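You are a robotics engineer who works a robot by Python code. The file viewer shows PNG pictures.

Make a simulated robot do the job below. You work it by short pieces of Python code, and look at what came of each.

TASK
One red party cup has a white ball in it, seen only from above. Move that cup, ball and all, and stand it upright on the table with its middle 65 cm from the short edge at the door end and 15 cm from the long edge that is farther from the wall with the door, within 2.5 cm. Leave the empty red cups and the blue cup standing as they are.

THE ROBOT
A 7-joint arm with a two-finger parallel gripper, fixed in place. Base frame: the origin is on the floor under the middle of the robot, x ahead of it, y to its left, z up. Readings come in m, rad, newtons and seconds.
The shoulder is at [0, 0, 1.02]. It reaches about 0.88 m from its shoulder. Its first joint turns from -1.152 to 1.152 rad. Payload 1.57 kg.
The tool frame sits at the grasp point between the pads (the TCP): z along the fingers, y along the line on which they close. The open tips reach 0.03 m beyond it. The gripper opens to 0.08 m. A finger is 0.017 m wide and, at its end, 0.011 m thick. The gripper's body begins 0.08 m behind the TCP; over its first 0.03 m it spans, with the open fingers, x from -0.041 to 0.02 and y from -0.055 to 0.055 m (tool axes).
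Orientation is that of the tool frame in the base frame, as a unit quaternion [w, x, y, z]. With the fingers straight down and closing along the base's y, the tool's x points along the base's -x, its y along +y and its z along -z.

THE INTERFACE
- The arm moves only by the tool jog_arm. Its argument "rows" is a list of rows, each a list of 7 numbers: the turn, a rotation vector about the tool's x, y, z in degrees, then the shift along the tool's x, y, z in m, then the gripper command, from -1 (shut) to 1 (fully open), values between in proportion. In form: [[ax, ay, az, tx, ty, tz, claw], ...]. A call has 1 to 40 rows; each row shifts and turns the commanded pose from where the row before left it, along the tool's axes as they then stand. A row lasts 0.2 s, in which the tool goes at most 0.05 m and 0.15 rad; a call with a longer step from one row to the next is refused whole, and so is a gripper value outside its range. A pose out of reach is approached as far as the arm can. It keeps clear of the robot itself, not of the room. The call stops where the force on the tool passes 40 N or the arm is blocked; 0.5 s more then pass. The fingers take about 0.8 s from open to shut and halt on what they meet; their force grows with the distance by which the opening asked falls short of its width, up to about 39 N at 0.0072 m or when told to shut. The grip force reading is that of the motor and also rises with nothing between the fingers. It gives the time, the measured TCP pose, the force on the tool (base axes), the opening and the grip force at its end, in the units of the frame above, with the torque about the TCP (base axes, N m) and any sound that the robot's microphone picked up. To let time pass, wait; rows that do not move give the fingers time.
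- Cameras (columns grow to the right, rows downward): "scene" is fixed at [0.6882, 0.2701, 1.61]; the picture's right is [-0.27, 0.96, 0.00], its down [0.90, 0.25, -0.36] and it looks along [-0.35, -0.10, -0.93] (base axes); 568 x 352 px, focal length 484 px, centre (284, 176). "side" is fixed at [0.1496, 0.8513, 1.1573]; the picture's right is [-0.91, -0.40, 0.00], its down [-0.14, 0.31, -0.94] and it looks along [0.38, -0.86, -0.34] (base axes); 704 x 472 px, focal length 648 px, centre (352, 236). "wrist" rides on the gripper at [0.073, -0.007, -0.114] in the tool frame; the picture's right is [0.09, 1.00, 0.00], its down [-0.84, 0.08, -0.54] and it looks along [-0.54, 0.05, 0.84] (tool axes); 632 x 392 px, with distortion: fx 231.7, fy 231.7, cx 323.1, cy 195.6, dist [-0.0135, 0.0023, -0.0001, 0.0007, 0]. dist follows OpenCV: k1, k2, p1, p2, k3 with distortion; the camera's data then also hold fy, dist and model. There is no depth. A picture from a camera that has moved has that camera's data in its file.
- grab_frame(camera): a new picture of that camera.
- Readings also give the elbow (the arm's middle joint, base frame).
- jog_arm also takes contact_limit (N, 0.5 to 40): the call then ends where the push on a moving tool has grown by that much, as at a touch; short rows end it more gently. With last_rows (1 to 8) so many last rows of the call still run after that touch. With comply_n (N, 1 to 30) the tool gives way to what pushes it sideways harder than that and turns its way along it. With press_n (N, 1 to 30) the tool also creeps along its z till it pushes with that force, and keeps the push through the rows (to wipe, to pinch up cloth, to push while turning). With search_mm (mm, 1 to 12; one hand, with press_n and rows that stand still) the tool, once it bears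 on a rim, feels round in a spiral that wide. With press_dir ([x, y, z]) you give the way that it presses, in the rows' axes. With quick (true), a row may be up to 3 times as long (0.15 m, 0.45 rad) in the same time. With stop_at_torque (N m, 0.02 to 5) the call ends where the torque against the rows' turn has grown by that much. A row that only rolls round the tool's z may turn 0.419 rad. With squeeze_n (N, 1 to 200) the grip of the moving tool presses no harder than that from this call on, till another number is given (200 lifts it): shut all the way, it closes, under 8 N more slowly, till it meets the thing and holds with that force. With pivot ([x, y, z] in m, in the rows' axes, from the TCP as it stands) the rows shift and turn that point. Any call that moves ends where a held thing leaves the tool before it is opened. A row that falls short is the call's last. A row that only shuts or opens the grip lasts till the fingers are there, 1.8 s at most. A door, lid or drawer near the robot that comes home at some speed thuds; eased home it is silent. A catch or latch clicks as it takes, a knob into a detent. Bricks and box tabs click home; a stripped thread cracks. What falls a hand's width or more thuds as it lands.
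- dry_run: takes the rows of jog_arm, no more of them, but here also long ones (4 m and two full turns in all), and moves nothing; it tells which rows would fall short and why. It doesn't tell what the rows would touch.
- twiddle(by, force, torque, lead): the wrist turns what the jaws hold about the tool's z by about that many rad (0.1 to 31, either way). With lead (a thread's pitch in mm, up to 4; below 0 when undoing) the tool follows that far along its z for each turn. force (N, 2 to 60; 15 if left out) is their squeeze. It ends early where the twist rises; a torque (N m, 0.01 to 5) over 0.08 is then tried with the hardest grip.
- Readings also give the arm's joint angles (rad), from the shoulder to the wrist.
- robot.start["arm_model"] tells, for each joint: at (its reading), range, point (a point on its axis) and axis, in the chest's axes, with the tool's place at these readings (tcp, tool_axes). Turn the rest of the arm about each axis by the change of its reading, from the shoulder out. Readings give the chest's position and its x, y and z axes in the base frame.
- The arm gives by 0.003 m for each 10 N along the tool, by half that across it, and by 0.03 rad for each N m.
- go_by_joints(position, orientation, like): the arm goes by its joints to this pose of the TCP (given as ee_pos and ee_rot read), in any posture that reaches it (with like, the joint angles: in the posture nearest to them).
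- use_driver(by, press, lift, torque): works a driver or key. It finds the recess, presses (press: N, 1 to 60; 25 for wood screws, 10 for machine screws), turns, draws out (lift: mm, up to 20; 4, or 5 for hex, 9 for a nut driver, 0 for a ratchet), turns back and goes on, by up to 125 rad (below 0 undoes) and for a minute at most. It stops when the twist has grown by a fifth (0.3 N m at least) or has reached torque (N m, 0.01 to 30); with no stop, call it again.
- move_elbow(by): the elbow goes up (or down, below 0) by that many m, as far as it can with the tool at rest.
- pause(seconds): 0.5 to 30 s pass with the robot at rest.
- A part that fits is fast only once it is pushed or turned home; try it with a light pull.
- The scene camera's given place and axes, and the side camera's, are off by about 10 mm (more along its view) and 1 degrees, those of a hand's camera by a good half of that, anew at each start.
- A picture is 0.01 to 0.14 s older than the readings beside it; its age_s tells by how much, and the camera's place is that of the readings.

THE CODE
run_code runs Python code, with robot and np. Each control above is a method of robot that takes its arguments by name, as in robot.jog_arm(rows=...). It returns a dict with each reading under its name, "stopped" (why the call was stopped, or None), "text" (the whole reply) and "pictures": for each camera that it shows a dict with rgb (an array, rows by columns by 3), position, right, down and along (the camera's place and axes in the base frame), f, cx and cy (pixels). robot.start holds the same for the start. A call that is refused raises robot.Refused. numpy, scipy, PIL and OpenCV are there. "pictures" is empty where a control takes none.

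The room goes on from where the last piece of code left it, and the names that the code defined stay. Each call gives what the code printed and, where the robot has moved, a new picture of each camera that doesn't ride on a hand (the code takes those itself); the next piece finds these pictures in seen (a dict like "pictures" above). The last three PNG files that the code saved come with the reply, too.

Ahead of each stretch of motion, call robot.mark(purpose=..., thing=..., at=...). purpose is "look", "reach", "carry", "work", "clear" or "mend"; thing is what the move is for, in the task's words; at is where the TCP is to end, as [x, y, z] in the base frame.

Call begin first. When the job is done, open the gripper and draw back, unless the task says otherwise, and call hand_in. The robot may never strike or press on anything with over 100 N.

Request:
begin()

```text
The code runs in /workdir/runs/start0.
time_s: 0.0
ee_pos: [0.3696, -0.0817, 1.0005]
ee_rot: [0.0, -0.001, 1.0, -0.001]
force: [0.3, 0.0, -0.3]
moment: [0.01, -0.01, 0.01]
gripper_width: 0.0801
grasp_force: 0.1
joint angles: [0.218, 0.129, 0.278, 1.763, 0.0, 0.97, -0.218]
elbow: [0.1209, -0.0285, 1.3626]
chest position: [0.0001, 0.0006, 1.0202]
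chest axes: [[1.0, 0.0, 0.0], [0.0, 1.0, 0.0], [0.0, 0.0, 1.0]]
at 0 s; pictures: scene, side
```

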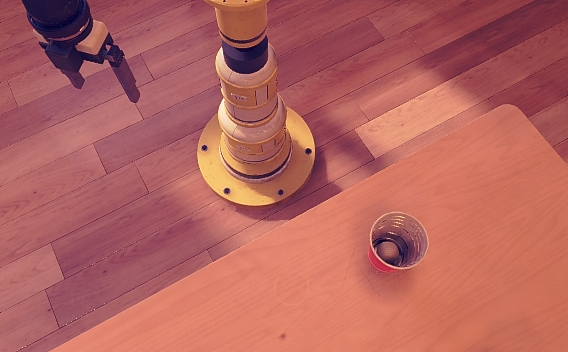

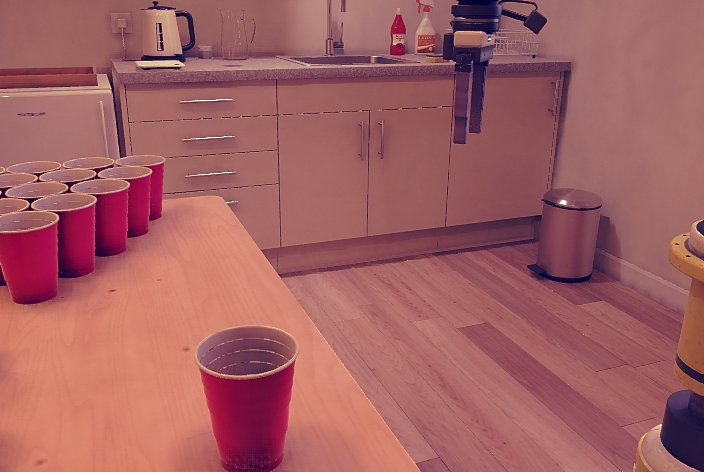

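```python
from PIL import Image
import cv2
print(robot.start.keys())
print(robot.start['arm_model'])
P={}
for c in ['scene','side','wrist']:
    r=robot.grab_frame(camera=c)
    p=r['pictures'][c]; P[c]=p
    print(c,{k:v for k,v in p.items() if k!='rgb'})
    im=Image.fromarray(p['rgb']); im=im.resize((im.width*2,im.height*2),Image.LANCZOS); im.save(c+'0.png')
```

```text
dict_keys(['stopped', 'text', 'time_s', 'ee_pos', 'ee_rot', 'force', 'moment', 'gripper_width', 'grasp_force', 'joint angles', 'elbow', 'chest position', 'chest axes', 'pictures', 'arm_model'])
{'at': [0.21799, 0.12968, 0.27786, 1.76348, 0.0, 0.97058, -0.21799], 'range': [[-1.11701, 1.11701], [-1.46608, 2.05949], [-0.45379, 1.65806], [0.03491, 2.56563], [-2.86234, 2.86234], [-2.00713, 2.00713], [-3.00197, 3.00197]], 'point': [[0.0, 0.0, -0.118], [0.0, 0.0, 0.0], [0.0233, -0.0052, 0.1832], [0.1206, -0.0267, 0.3415], [0.2112, -0.0468, 0.3127], [0.3703, -0.082, 0.2012], [0.3703, -0.082, 0.1352]], 'axis': [[0.0, 0.0, -1.0], [0.2163, 0.9763, 0.0], [0.2163, 0.9763, 0.0], [0.2163, 0.9763, 0.0], [0.8057, -0.1785, -0.5648], [0.2163, 0.9763, -0.0001], [0.0, -0.0001, -1.0]], 'slides': [False, False, False, False, False, False, False], 'tcp': [0.3703, -0.0821, -0.0198], 'tool_axes': [[-1.0, 0.0, 0.0], [0.0, 1.0, -0.0001], [0.0, -0.0001, -1.0]]}
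scene {'position': array([0.6882, 0.2701, 1.61  ]), 'right': array([-0.2729,  0.962 ,  0.    ]), 'down': array([ 0.8968,  0.2544, -0.362 ]), 'along': array([-0.3483, -0.0988, -0.9322]), 'f': 483.6, 'cx': 284.0, 'cy': 176.0, 'age_s': 0.091}
side {'position': array([0.1496, 0.8513, 1.1573]), 'right': array([-0.9148, -0.4038,  0.    ]), 'down': array([-0.137 ,  0.3104, -0.9407]), 'along': array([ 0.3799, -0.8606, -0.3393]), 'f': 648.4, 'cx': 352.0, 'cy': 236.0, 'age_s': 0.102}
wrist {'position': array([ 0.2985, -0.0889,  1.1149]), 'right': array([-9.110e-02,  9.959e-01,  1.000e-04]), 'down': array([0.8371, 0.0764, 0.5417]), 'along': array([ 0.5395,  0.0495, -0.8406]), 'f': 231.7, 'cx': 323.1, 'cy': 195.6, 'fy': 231.7, 'dist': array([-0.0135,  0.0023, -0.0001,  0.0007,  0.    ]), 'model': 'radial', 'age_s': 0.046}
at 0 s; pictures: scene0.png, side0.png, wrist0.png
```

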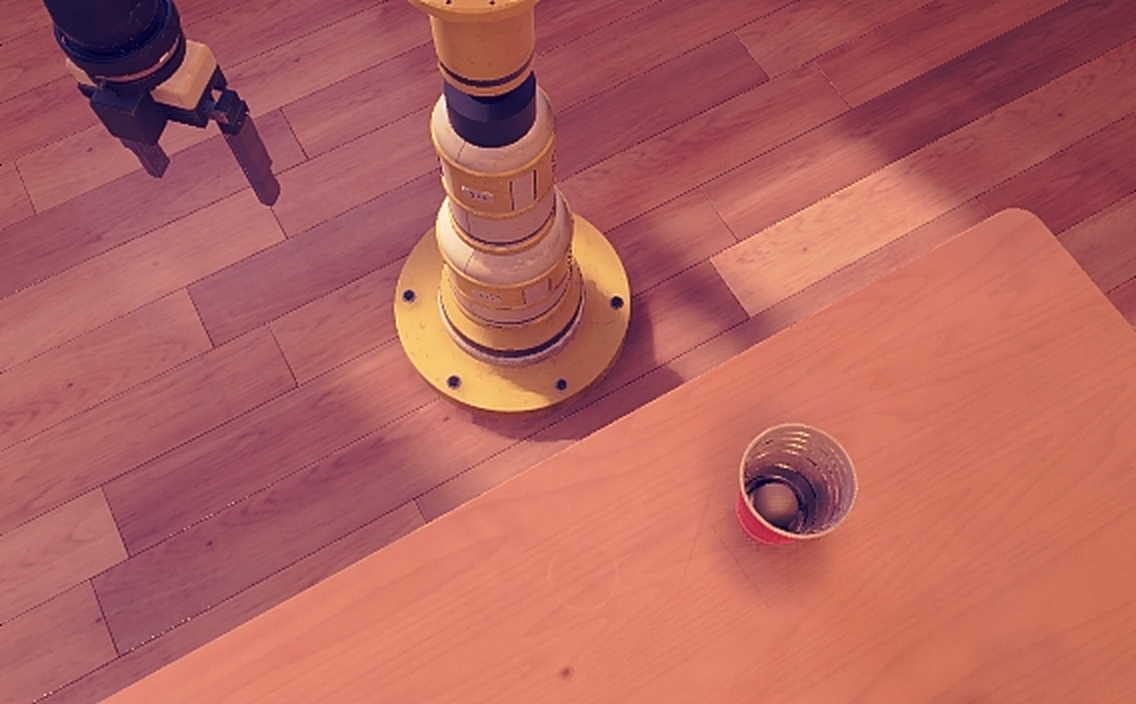

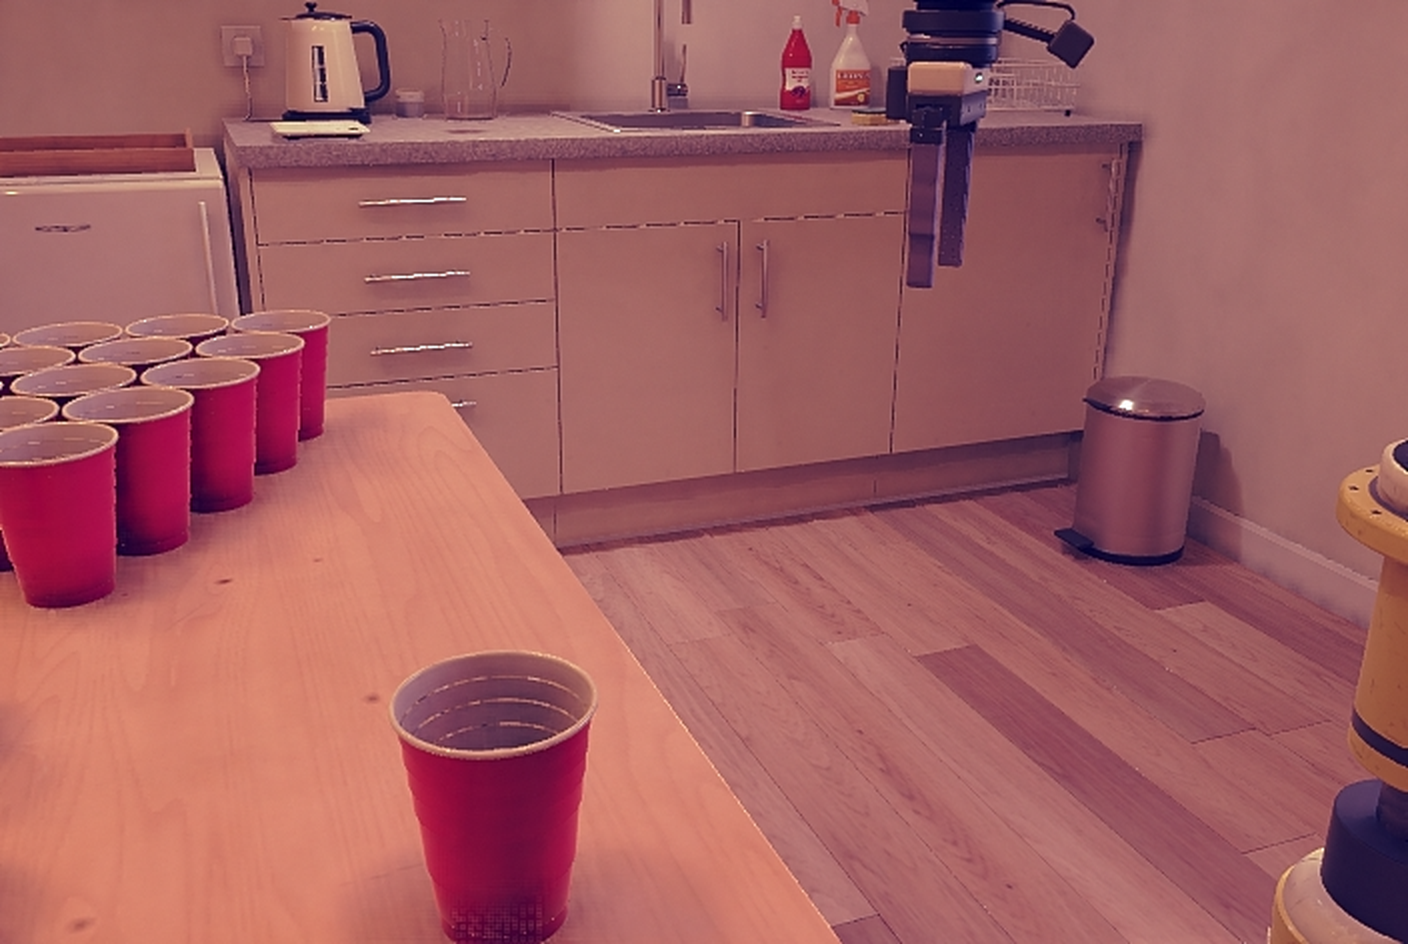

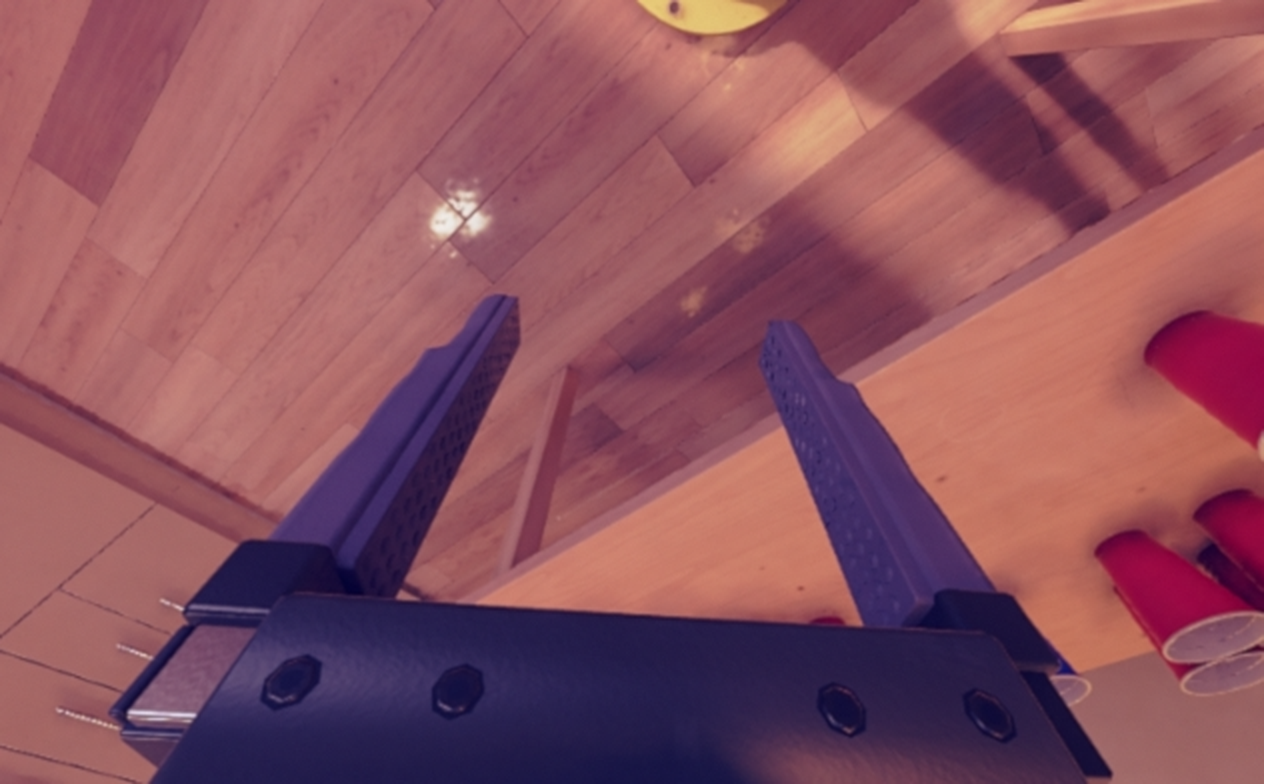

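```python
def ray(p,u,v):
    if 'dist' in p:
        K=np.array([[p['f'],0,p['cx']],[0,p.get('fy',p['f']),p['cy']],[0,0,1.]])
        x,y=cv2.undistortPoints(np.array([[[u,v]]],float),K,np.array(p['dist'],float))[0,0]
    else: x,y=(u-p['cx'])/p['f'],(v-p['cy'])/p['f']
    d=x*np.array(p['right'])+y*np.array(p['down'])+np.array(p['along'])
    return np.array(p['position']),d/np.linalg.norm(d)
def atz(p,u,v,z):
    o,d=ray(p,u,v); return o+d*(z-o[2])/d[2]
def tri(*rs):
    A=np.zeros((3,3));b=np.zeros(3)
    for o,d in rs:
        M=np.eye(3)-np.outer(d,d);A+=M;b+=M@o
    x=np.linalg.solve(A,b)
    return x,[np.linalg.norm(np.cross(x-o,d)) for o,d in rs]
def proj(p,X):
    X=np.atleast_2d(X)-p['position']
    c=np.c_[X@p['right'],X@p['down'],X@p['along']]
    K=np.array([[p['f'],0,p['cx']],[0,p.get('fy',p['f']),p['cy']],[0,0,1.]])
    return cv2.projectPoints(c,np.zeros(3),np.zeros(3),K,np.array(p.get('dist',np.zeros(5)),float))[0][:,0]
np.set_printoptions(precision=4,suppress=True)
print('rim',tri(ray(P['scene'],398.7,240.7),ray(P['side'],246.5,352)))
for z in [0.72,0.74,0.76]:
    print(z)
    for c,uv in [('scene',(52,351)),('scene',(280,227)),('scene',(497,106)),('scene',(520,110)),('scene',(567,165)),('side',(419,471)),('side',(226,200)),('side',(165,199)),('side',(215,196)),('wrist',(245,299)),('wrist',(631,75)),('wrist',(560,332))]:
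        print(c,uv,atz(P[c],*uv,z))
def crop(p,box,s,name):
    im=Image.fromarray(p['rgb']).crop(box); im.resize((im.width*s,im.height*s),Image.BICUBIC).save(name)
crop(P['scene'],(350,195,450,295),8,'c1.png')
crop(P['side'],(180,310,320,472),6,'c2.png')
```

```text
rim (array([0.4595, 0.3973, 0.8455]), [np.float64(0.00026829291865937687), np.float64(0.0002682929186592489)])
0.72
scene (52, 351) [ 0.7779 -0.1219  0.72  ]
scene (280, 227) [0.4576 0.1968 0.72  ]
scene (497, 106) [0.083  0.5615 0.72  ]
scene (520, 110) [0.0794 0.6088 0.72  ]
scene (567, 165) [0.1792 0.7116 0.72  ]
side (419, 471) [0.3011 0.3435 0.72  ]
side (226, 200) [ 1.0107 -0.3664  0.72  ]
side (165, 199) [ 1.1472 -0.3151  0.72  ]
side (215, 196) [ 1.0539 -0.3838  0.72  ]
wrist (245, 299) [ 0.9233 -0.2565  0.72  ]
wrist (631, 75) [0.2893 0.3852 0.72  ]
wrist (560, 332) [1.0198 0.7708 0.72  ]
0.74
scene (52, 351) [ 0.7759 -0.1131  0.74  ]
scene (280, 227) [0.4627 0.1984 0.74  ]
scene (497, 106) [0.0966 0.555  0.74  ]
scene (520, 110) [0.0931 0.6012 0.74  ]
scene (567, 165) [0.1907 0.7017 0.74  ]
side (419, 471) [0.2942 0.3668 0.74  ]
side (226, 200) [ 0.9713 -0.3107  0.74  ]
side (165, 199) [ 1.1015 -0.2618  0.74  ]
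side (215, 196) [ 1.0125 -0.3273  0.74  ]
wrist (245, 299) [ 0.8916 -0.248   0.74  ]
wrist (631, 75) [0.2898 0.3611 0.74  ]
wrist (560, 332) [0.9833 0.7272 0.74  ]
0.76
scene (52, 351) [ 0.7739 -0.1043  0.76  ]
scene (280, 227) [0.4679 0.2001 0.76  ]
scene (497, 106) [0.1102 0.5484 0.76  ]
scene (520, 110) [0.1068 0.5936 0.76  ]
scene (567, 165) [0.2021 0.6918 0.76  ]
side (419, 471) [0.2873 0.39   0.76  ]
side (226, 200) [ 0.9319 -0.255   0.76  ]
side (165, 199) [ 1.0559 -0.2084  0.76  ]
side (215, 196) [ 0.9712 -0.2709  0.76  ]
wrist (245, 299) [ 0.86   -0.2395  0.76  ]
wrist (631, 75) [0.2903 0.3371 0.76  ]
wrist (560, 332) [0.9467 0.6837 0.76  ]
at 0 s; pictures: c1.png, c2.png
```

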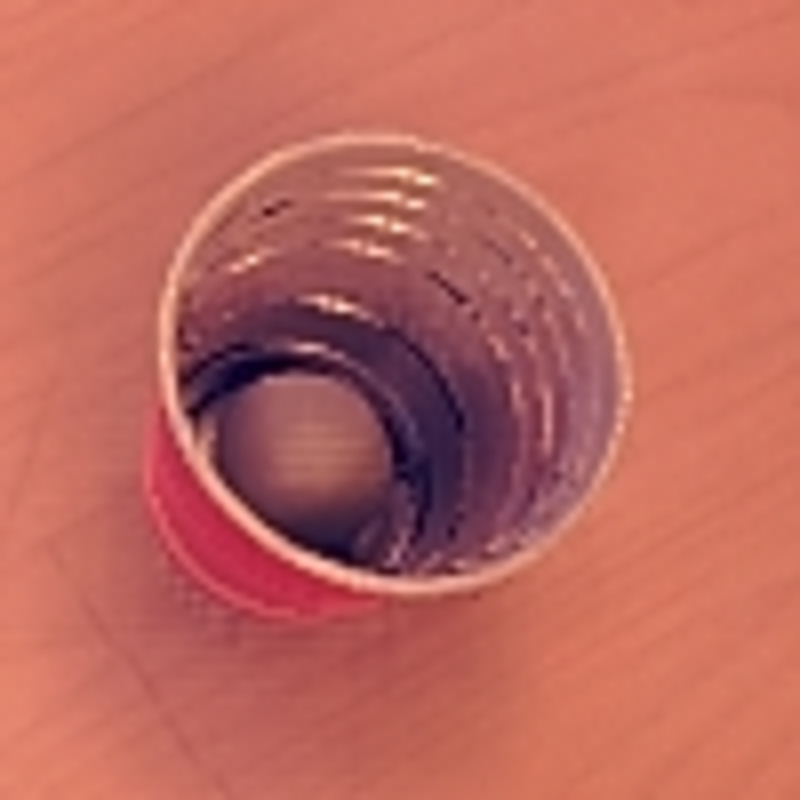

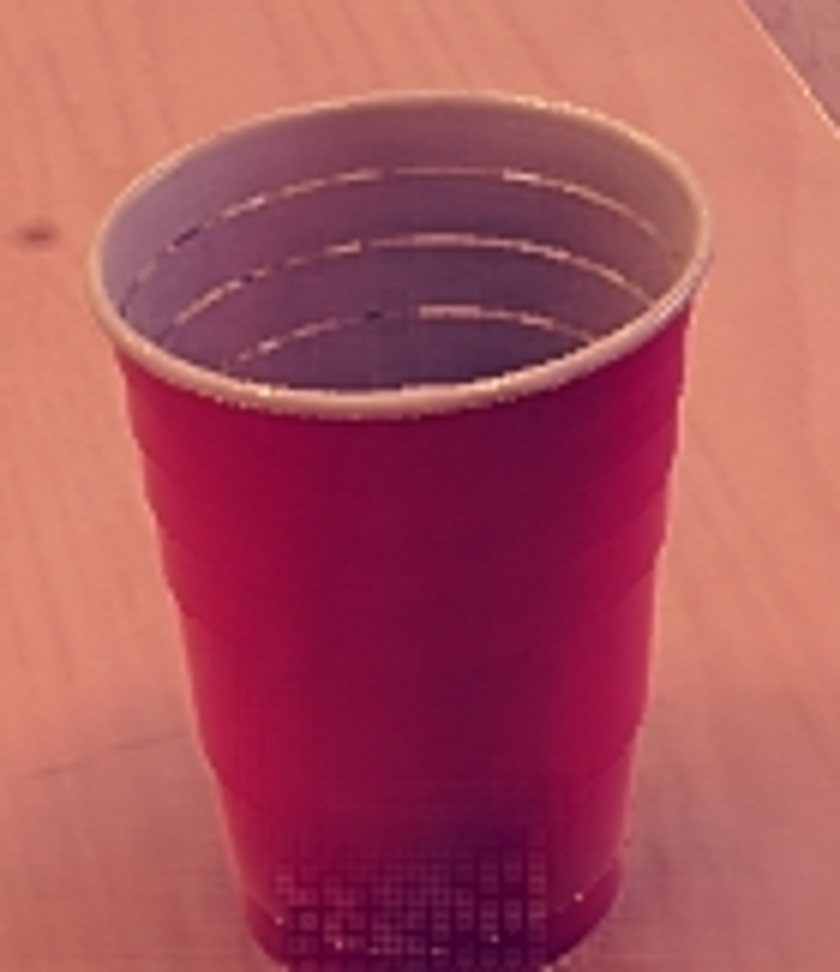

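```python
from scipy.spatial.transform import Rotation as Rot, Slerp
from scipy.interpolate import CubicSpline, PchipInterpolator
def Rq(q): return Rot.from_quat([q[1],q[2],q[3],q[0]])
R0=Rot.from_matrix(np.diag([-1.,1,-1]))
def orient(yaw,pitch=0,roll=0):
    # yaw about z, pitch: fingers outward, roll: about the outward axis
    return Rot.from_euler('z',yaw,degrees=True)*Rot.from_euler('x',roll,degrees=True)*Rot.from_euler('y',-pitch,degrees=True)*R0
def rows_from(ps,Rs,gs):
    rows=[]
    for i in range(1,len(ps)):
        rows.append([*map(float,(Rs[i-1].inv()*Rs[i]).as_rotvec(degrees=True)),*map(float,Rs[i-1].inv().apply(ps[i]-ps[i-1])),float(gs[i])])
    return rows
def ease(n):
    s=np.linspace(0,1,n+1); return 0.5-0.5*np.cos(np.pi*s)
def bez(ctrl,s):
    from math import comb
    c=np.array(ctrl,float);k=len(c)-1
    return sum(comb(k,i)*((1-s)**(k-i)*s**i)[:,None]*c[i] for i in range(k+1))
def path(ctrl,Ra,Rb,ga,gb,n):
    s=ease(n); ps=bez(ctrl,s); Rs=Slerp([0,1],Rot.concatenate([Ra,Rb]))(np.clip(s,0,1))
    rows=rows_from(ps,Rs,ga+(gb-ga)*s)
    a=np.array(rows); print('max step',np.linalg.norm(a[:,3:6],axis=1).max(),np.radians(np.linalg.norm(a[:,:3],axis=1).max()))
    return rows
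p0=np.array(robot.start['ee_pos']);Rs0=Rq(robot.start['ee_rot'])
pL=np.array([0.44,0.20,1.02]);RL=orient(41,35)
print(RL.as_matrix())
rows=path([p0,pL],Rs0,RL,1,1,12)
print(robot.dry_run(rows=rows)['text'])
for uv in [(35,296),(76,271),(111,250),(137,231),(152,215)]: print(atz(P['side'],*uv,0.728))
for uv in [(567,277),(615,260),(598,178)]: print(atz(P['wrist'],*uv,0.728))
```

```text
[[-0.6182 -0.6561  0.4329]
 [-0.5374  0.7547  0.3763]
 [-0.5736  0.     -0.8192]]
max step 0.037660461230033734 0.1205086903143293
every row is in reach
[0.9697 0.2124 0.728 ]
[0.9881 0.1118 0.728 ]
[1.0055 0.0111 0.728 ]
[ 1.0343 -0.0913  0.728 ]
[ 1.0761 -0.1858  0.728 ]
[0.7406 0.59   0.728 ]
[0.6695 0.6669 0.728 ]
[0.4589 0.4549 0.728 ]
at 0 s; pictures: scene, side
```

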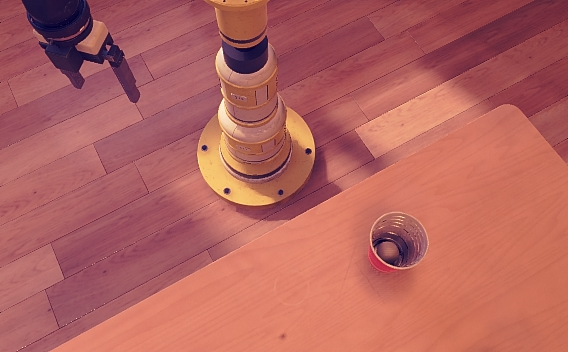

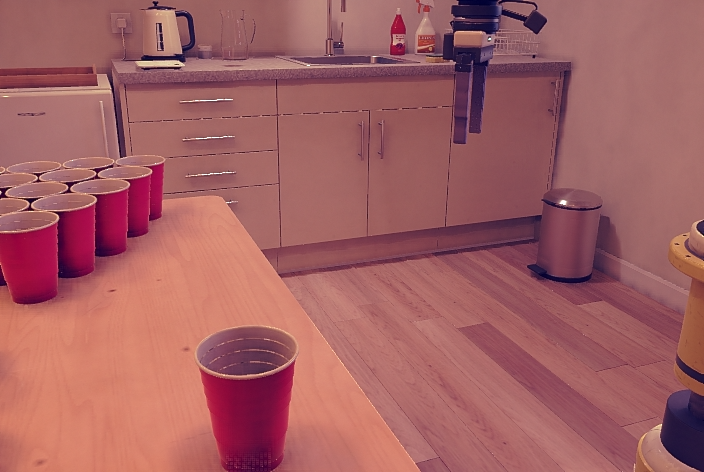

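```python
pL=np.array([0.44,0.20,1.01]);RL=orient(45,33)
rows=path([p0,pL],Rs0,RL,1,0.1,12)
robot.mark(purpose='reach',thing='red party cup with the white ball',at=pL.tolist())
r1=robot.jog_arm(rows=rows); print(r1['text'])
W1=robot.grab_frame(camera='wrist')['pictures']['wrist']
def save(p,name,s=2):
    im=Image.fromarray(p['rgb']); im.resize((im.width*s,im.height*s),Image.LANCZOS).save(name)
save(W1,'w1.png',3)
print((Rq(r1['ee_rot'])*RL.inv()).as_rotvec(degrees=True))
```

```text
max step 0.03759592745160118 0.12473867010557683
time_s: 3.0
ee_pos: [0.4411, 0.198, 1.0118]
ee_rot: [0.264, -0.367, 0.885, 0.11]
force: [0.1, -0.3, 0.3]
moment: [0.03, -0.01, 0.03]
gripper_width: 0.0449
grasp_force: 0.0
joint angles: [-0.311, 0.065, 0.445, 1.723, 0.604, 0.454, -0.962]
elbow: [0.1214, 0.0379, 1.3535]
joints allow a turn about the tool's z of: [4.014, -2.094]
chest position: [0.0001, 0.0006, 1.0202]
chest axes: [[1.0, 0.0, 0.0], [0.0, 1.0, 0.0], [0.0, 0.0, 1.0]]
[ 0.2088 -0.1337  0.0622]
at 3 s; pictures: scene, side, w1.png
```

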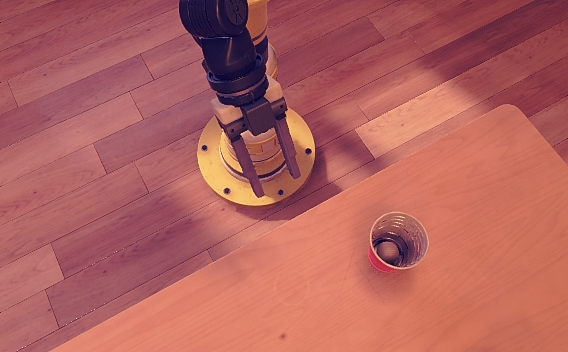

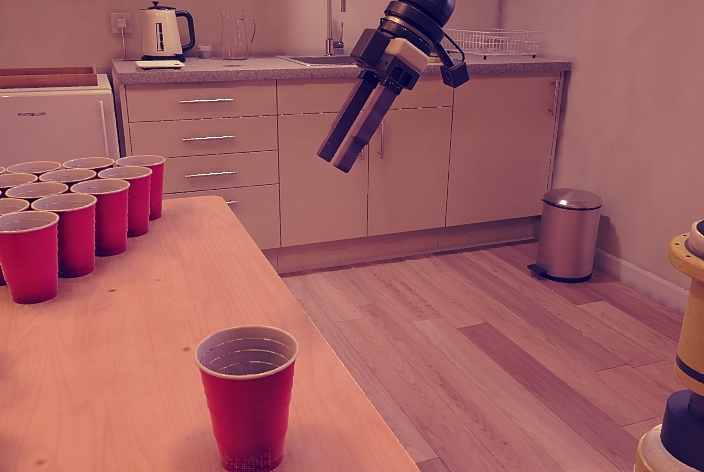

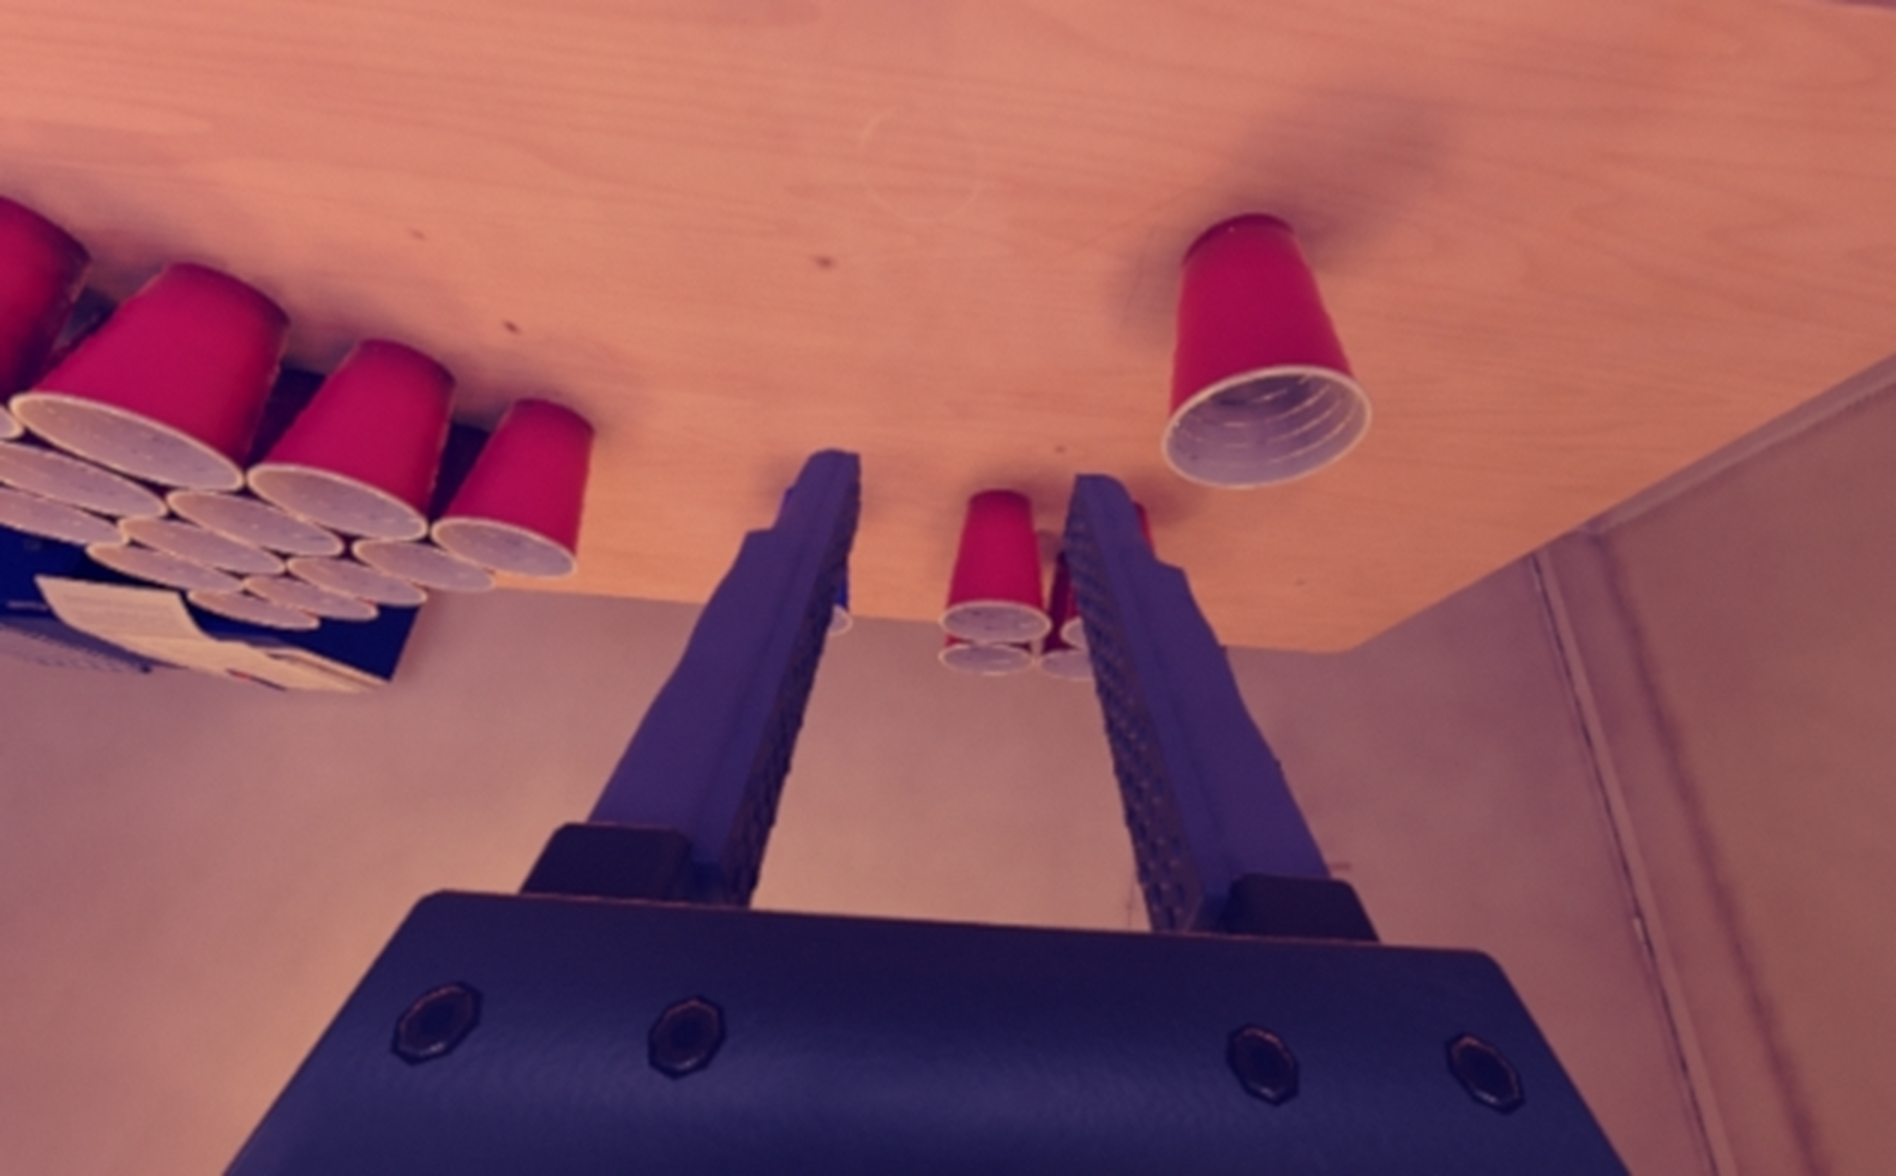

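```python
S1={k:seen[k] for k in seen}
def avg(cam,n=8):
    fs=[robot.grab_frame(camera=cam)['pictures'][cam] for _ in range(n)]
    p=dict(fs[0]); p['f32']=np.mean([f['rgb'].astype(np.float32) for f in fs],0); p['rgb']=p['f32'].round().astype(np.uint8); return p
W1=avg('wrist',4)
def virt(p,yaw,el,f,w,h):
    a=np.array([np.cos(np.radians(yaw))*np.cos(np.radians(el)),np.sin(np.radians(yaw))*np.cos(np.radians(el)),np.sin(np.radians(el))])
    r=np.cross(a,[0,0,1]);r/=np.linalg.norm(r);d=np.cross(a,r)
    u,v=np.meshgrid(np.arange(w)-w/2,np.arange(h)-h/2)
    D=(u[...,None]*r+v[...,None]*d)/f+a
    uv=proj(p,p['position']+D.reshape(-1,3)).reshape(h,w,2).astype(np.float32)
    return cv2.remap(p['rgb'].astype(np.float32) if 'f32' not in p else p['f32'],uv[...,0],uv[...,1],cv2.INTER_CUBIC)
im=virt(W1,62,-10,800,1300,800)
wb=im*np.array([1,1.45,1.45])
Image.fromarray(np.clip(wb*1.1,0,255).astype(np.uint8)).save('v1.png')
g=im.mean(2); g=np.clip((g-75)/(150-75),0,1)*255
Image.fromarray(cv2.createCLAHE(3,(6,4)).apply(g.astype(np.uint8))).save('v2.png')
```

```text
at 3 s; pictures: v1.png, v2.png
```

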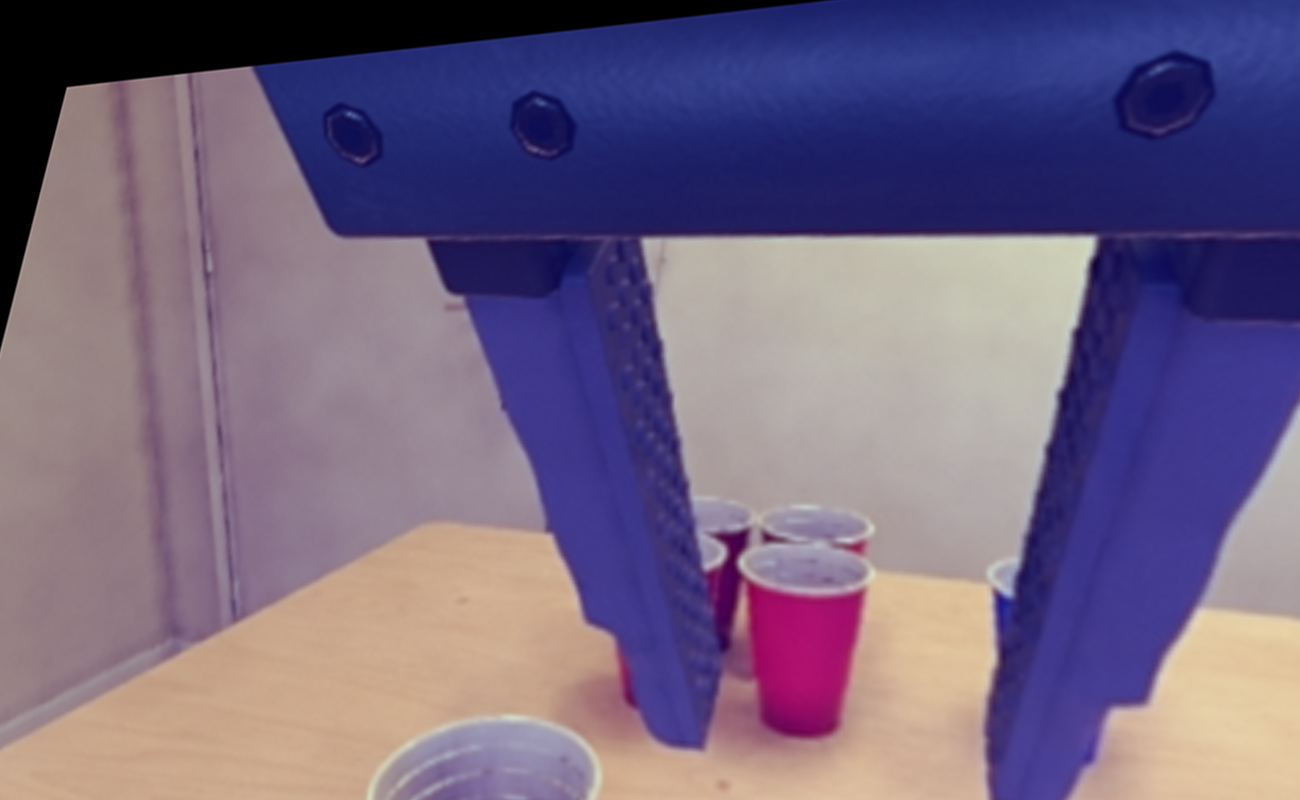

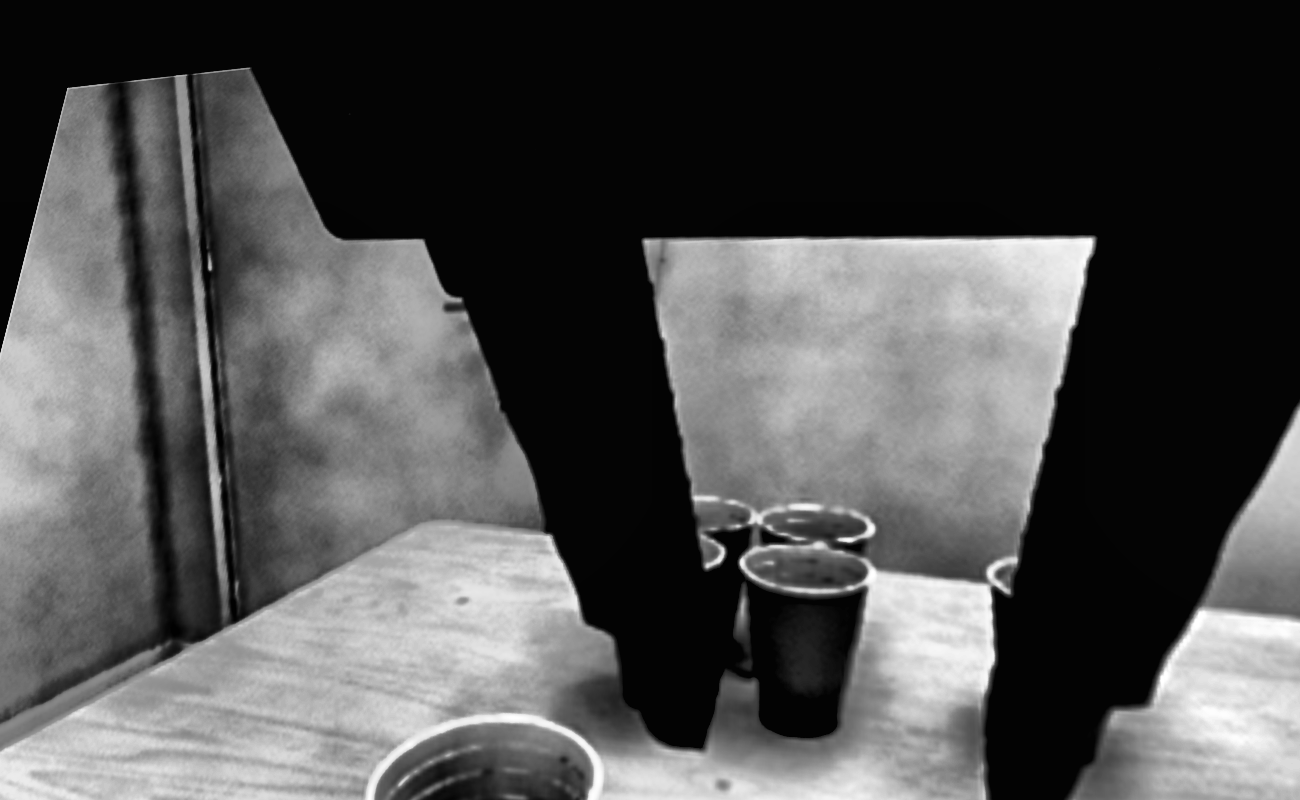

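```python
from scipy.ndimage import map_coordinates, gaussian_filter
SC=avg('scene',4);SD=avg('side',4);W0=P['wrist']
def img(p): return p.get('f32',p['rgb'].astype(np.float32))
def samp(p,pts):
    I=img(p); return np.stack([map_coordinates(I[...,c],[pts[...,1]-.5,pts[...,0]-.5],order=1,mode='nearest') for c in range(3)],-1)
def edge(p,a,b,n=20,w=3.5):
    a=np.array(a,float);b=np.array(b,float);d=(b-a)/np.linalg.norm(b-a);nn=np.array([-d[1],d[0]])
    out=[];o=np.arange(-w,w+.01,.1)
    for s in np.linspace(0,1,n):
        c=a+(b-a)*s
        pts=c+o[:,None,None]*nn+np.arange(-3,3.1,.5)[None,:,None]*d
        g=np.linalg.norm((samp(p,pts+nn*.8)-samp(p,pts-nn*.8)).mean(1),axis=1)
        out.append(c+nn*o[g.argmax()])
    out=np.array(out)
    for _ in range(3):
        m=out.mean(0);v=np.linalg.svd(out-m)[2][1];e=(out-m)@v; out=out[np.abs(e)<max(0.5,2*e.std())]
    print(len(out),e.std().round(2));return out
E=[('sc','near',edge(SC,(60,347),(492,110),30)),('sc','left',edge(SC,(523,112),(564,162),12)),
   ('sd','near',edge(SD,(230,208),(416,467),25)),('sd','right',edge(SD,(169,199),(210,196),8)),
   ('w0','near',edge(W0,(255,294),(385,217),12,3)),('w0','near',edge(W0,(440,187),(625,78),15,3)),
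   ('w1','left',edge(W1,(460,211),(626,122),20,2.5)),('w1','far',edge(W1,(172,196),(228,201),8,3)),('w1','far',edge(W1,(288,206),(310,207),4,3)),('w1','far',edge(W1,(414,215.5),(440,217.5),4,3))]
cams={'sc':SC,'sd':SD,'w0':W0,'w1':W1}
def rimpts(p,cen,ax,ang,w=3,n=48,skip=None):
    el=(cen,ax,ang)
    for it in range(3):
        (cx,cy),(A,B),ang=el; th=np.linspace(0,2*np.pi,n,endpoint=False);R=np.array([[np.cos(np.radians(ang)),-np.sin(np.radians(ang))],[np.sin(np.radians(ang)),np.cos(np.radians(ang))]])
        c=np.c_[A/2*np.cos(th),B/2*np.sin(th)]@R.T+[cx,cy];nn=np.c_[np.cos(th)/A,np.sin(th)/B]@R.T;nn/=np.linalg.norm(nn,axis=1)[:,None]
        o=np.arange(-w,w+.01,.1);pts=c[:,None]+o[None,:,None]*nn[:,None]
        f=lambda q:samp(p,q)[...,1]
        g=f(pts)+.5*(f(pts+.5*nn[:,None])+f(pts-.5*nn[:,None]))-(f(pts+2*nn[:,None])+f(pts-2*nn[:,None]))
        out=c+nn*o[g.argmax(1)][:,None]
        if skip: out=out[[not skip(*q) for q in out]]
        el=cv2.fitEllipse(out.astype(np.float32));w=max(1.2,w*.6)
    print(el);return out
RIM={'sc':rimpts(SC,(399.5,240.3),(61,53),40),'sd':rimpts(SD,(246.7,352.3),(102,51),-5),'w1':rimpts(W1,(422,142.3),(69,38),-12)}
def show(k,name,s,extra=None):
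    im=cv2.resize(cams[k]['rgb'],None,fx=s,fy=s,interpolation=cv2.INTER_CUBIC)
    pts=[e[2] for e in E if e[0]==k]+([RIM[k]] if k in RIM else [])+([extra] if extra is not None else [])
    for q in np.vstack(pts): cv2.circle(im,(int(q[0]*s),int(q[1]*s)),1,(0,255,0),-1)
    Image.fromarray(im).save(name)
show('sc','a.png',3);show('w1','b.png',3);show('w0','c.png',3)
```

```text
24 0.19
12 0.09
25 0.12
8 0.07
12 0.06
15 0.06
20 0.06
8 0.06
4 0.07
4 0.04
((399.3675842285156, 240.3081817626953), (54.05076217651367, 59.41469192504883), 126.75157165527344)
((246.55877685546875, 351.06329345703125), (50.44911193847656, 102.29668426513672), 85.26579284667969)
((422.2825927734375, 142.92120361328125), (36.59321594238281, 69.29167938232422), 77.3372573852539)
at 3 s; pictures: a.png, b.png, c.png
```

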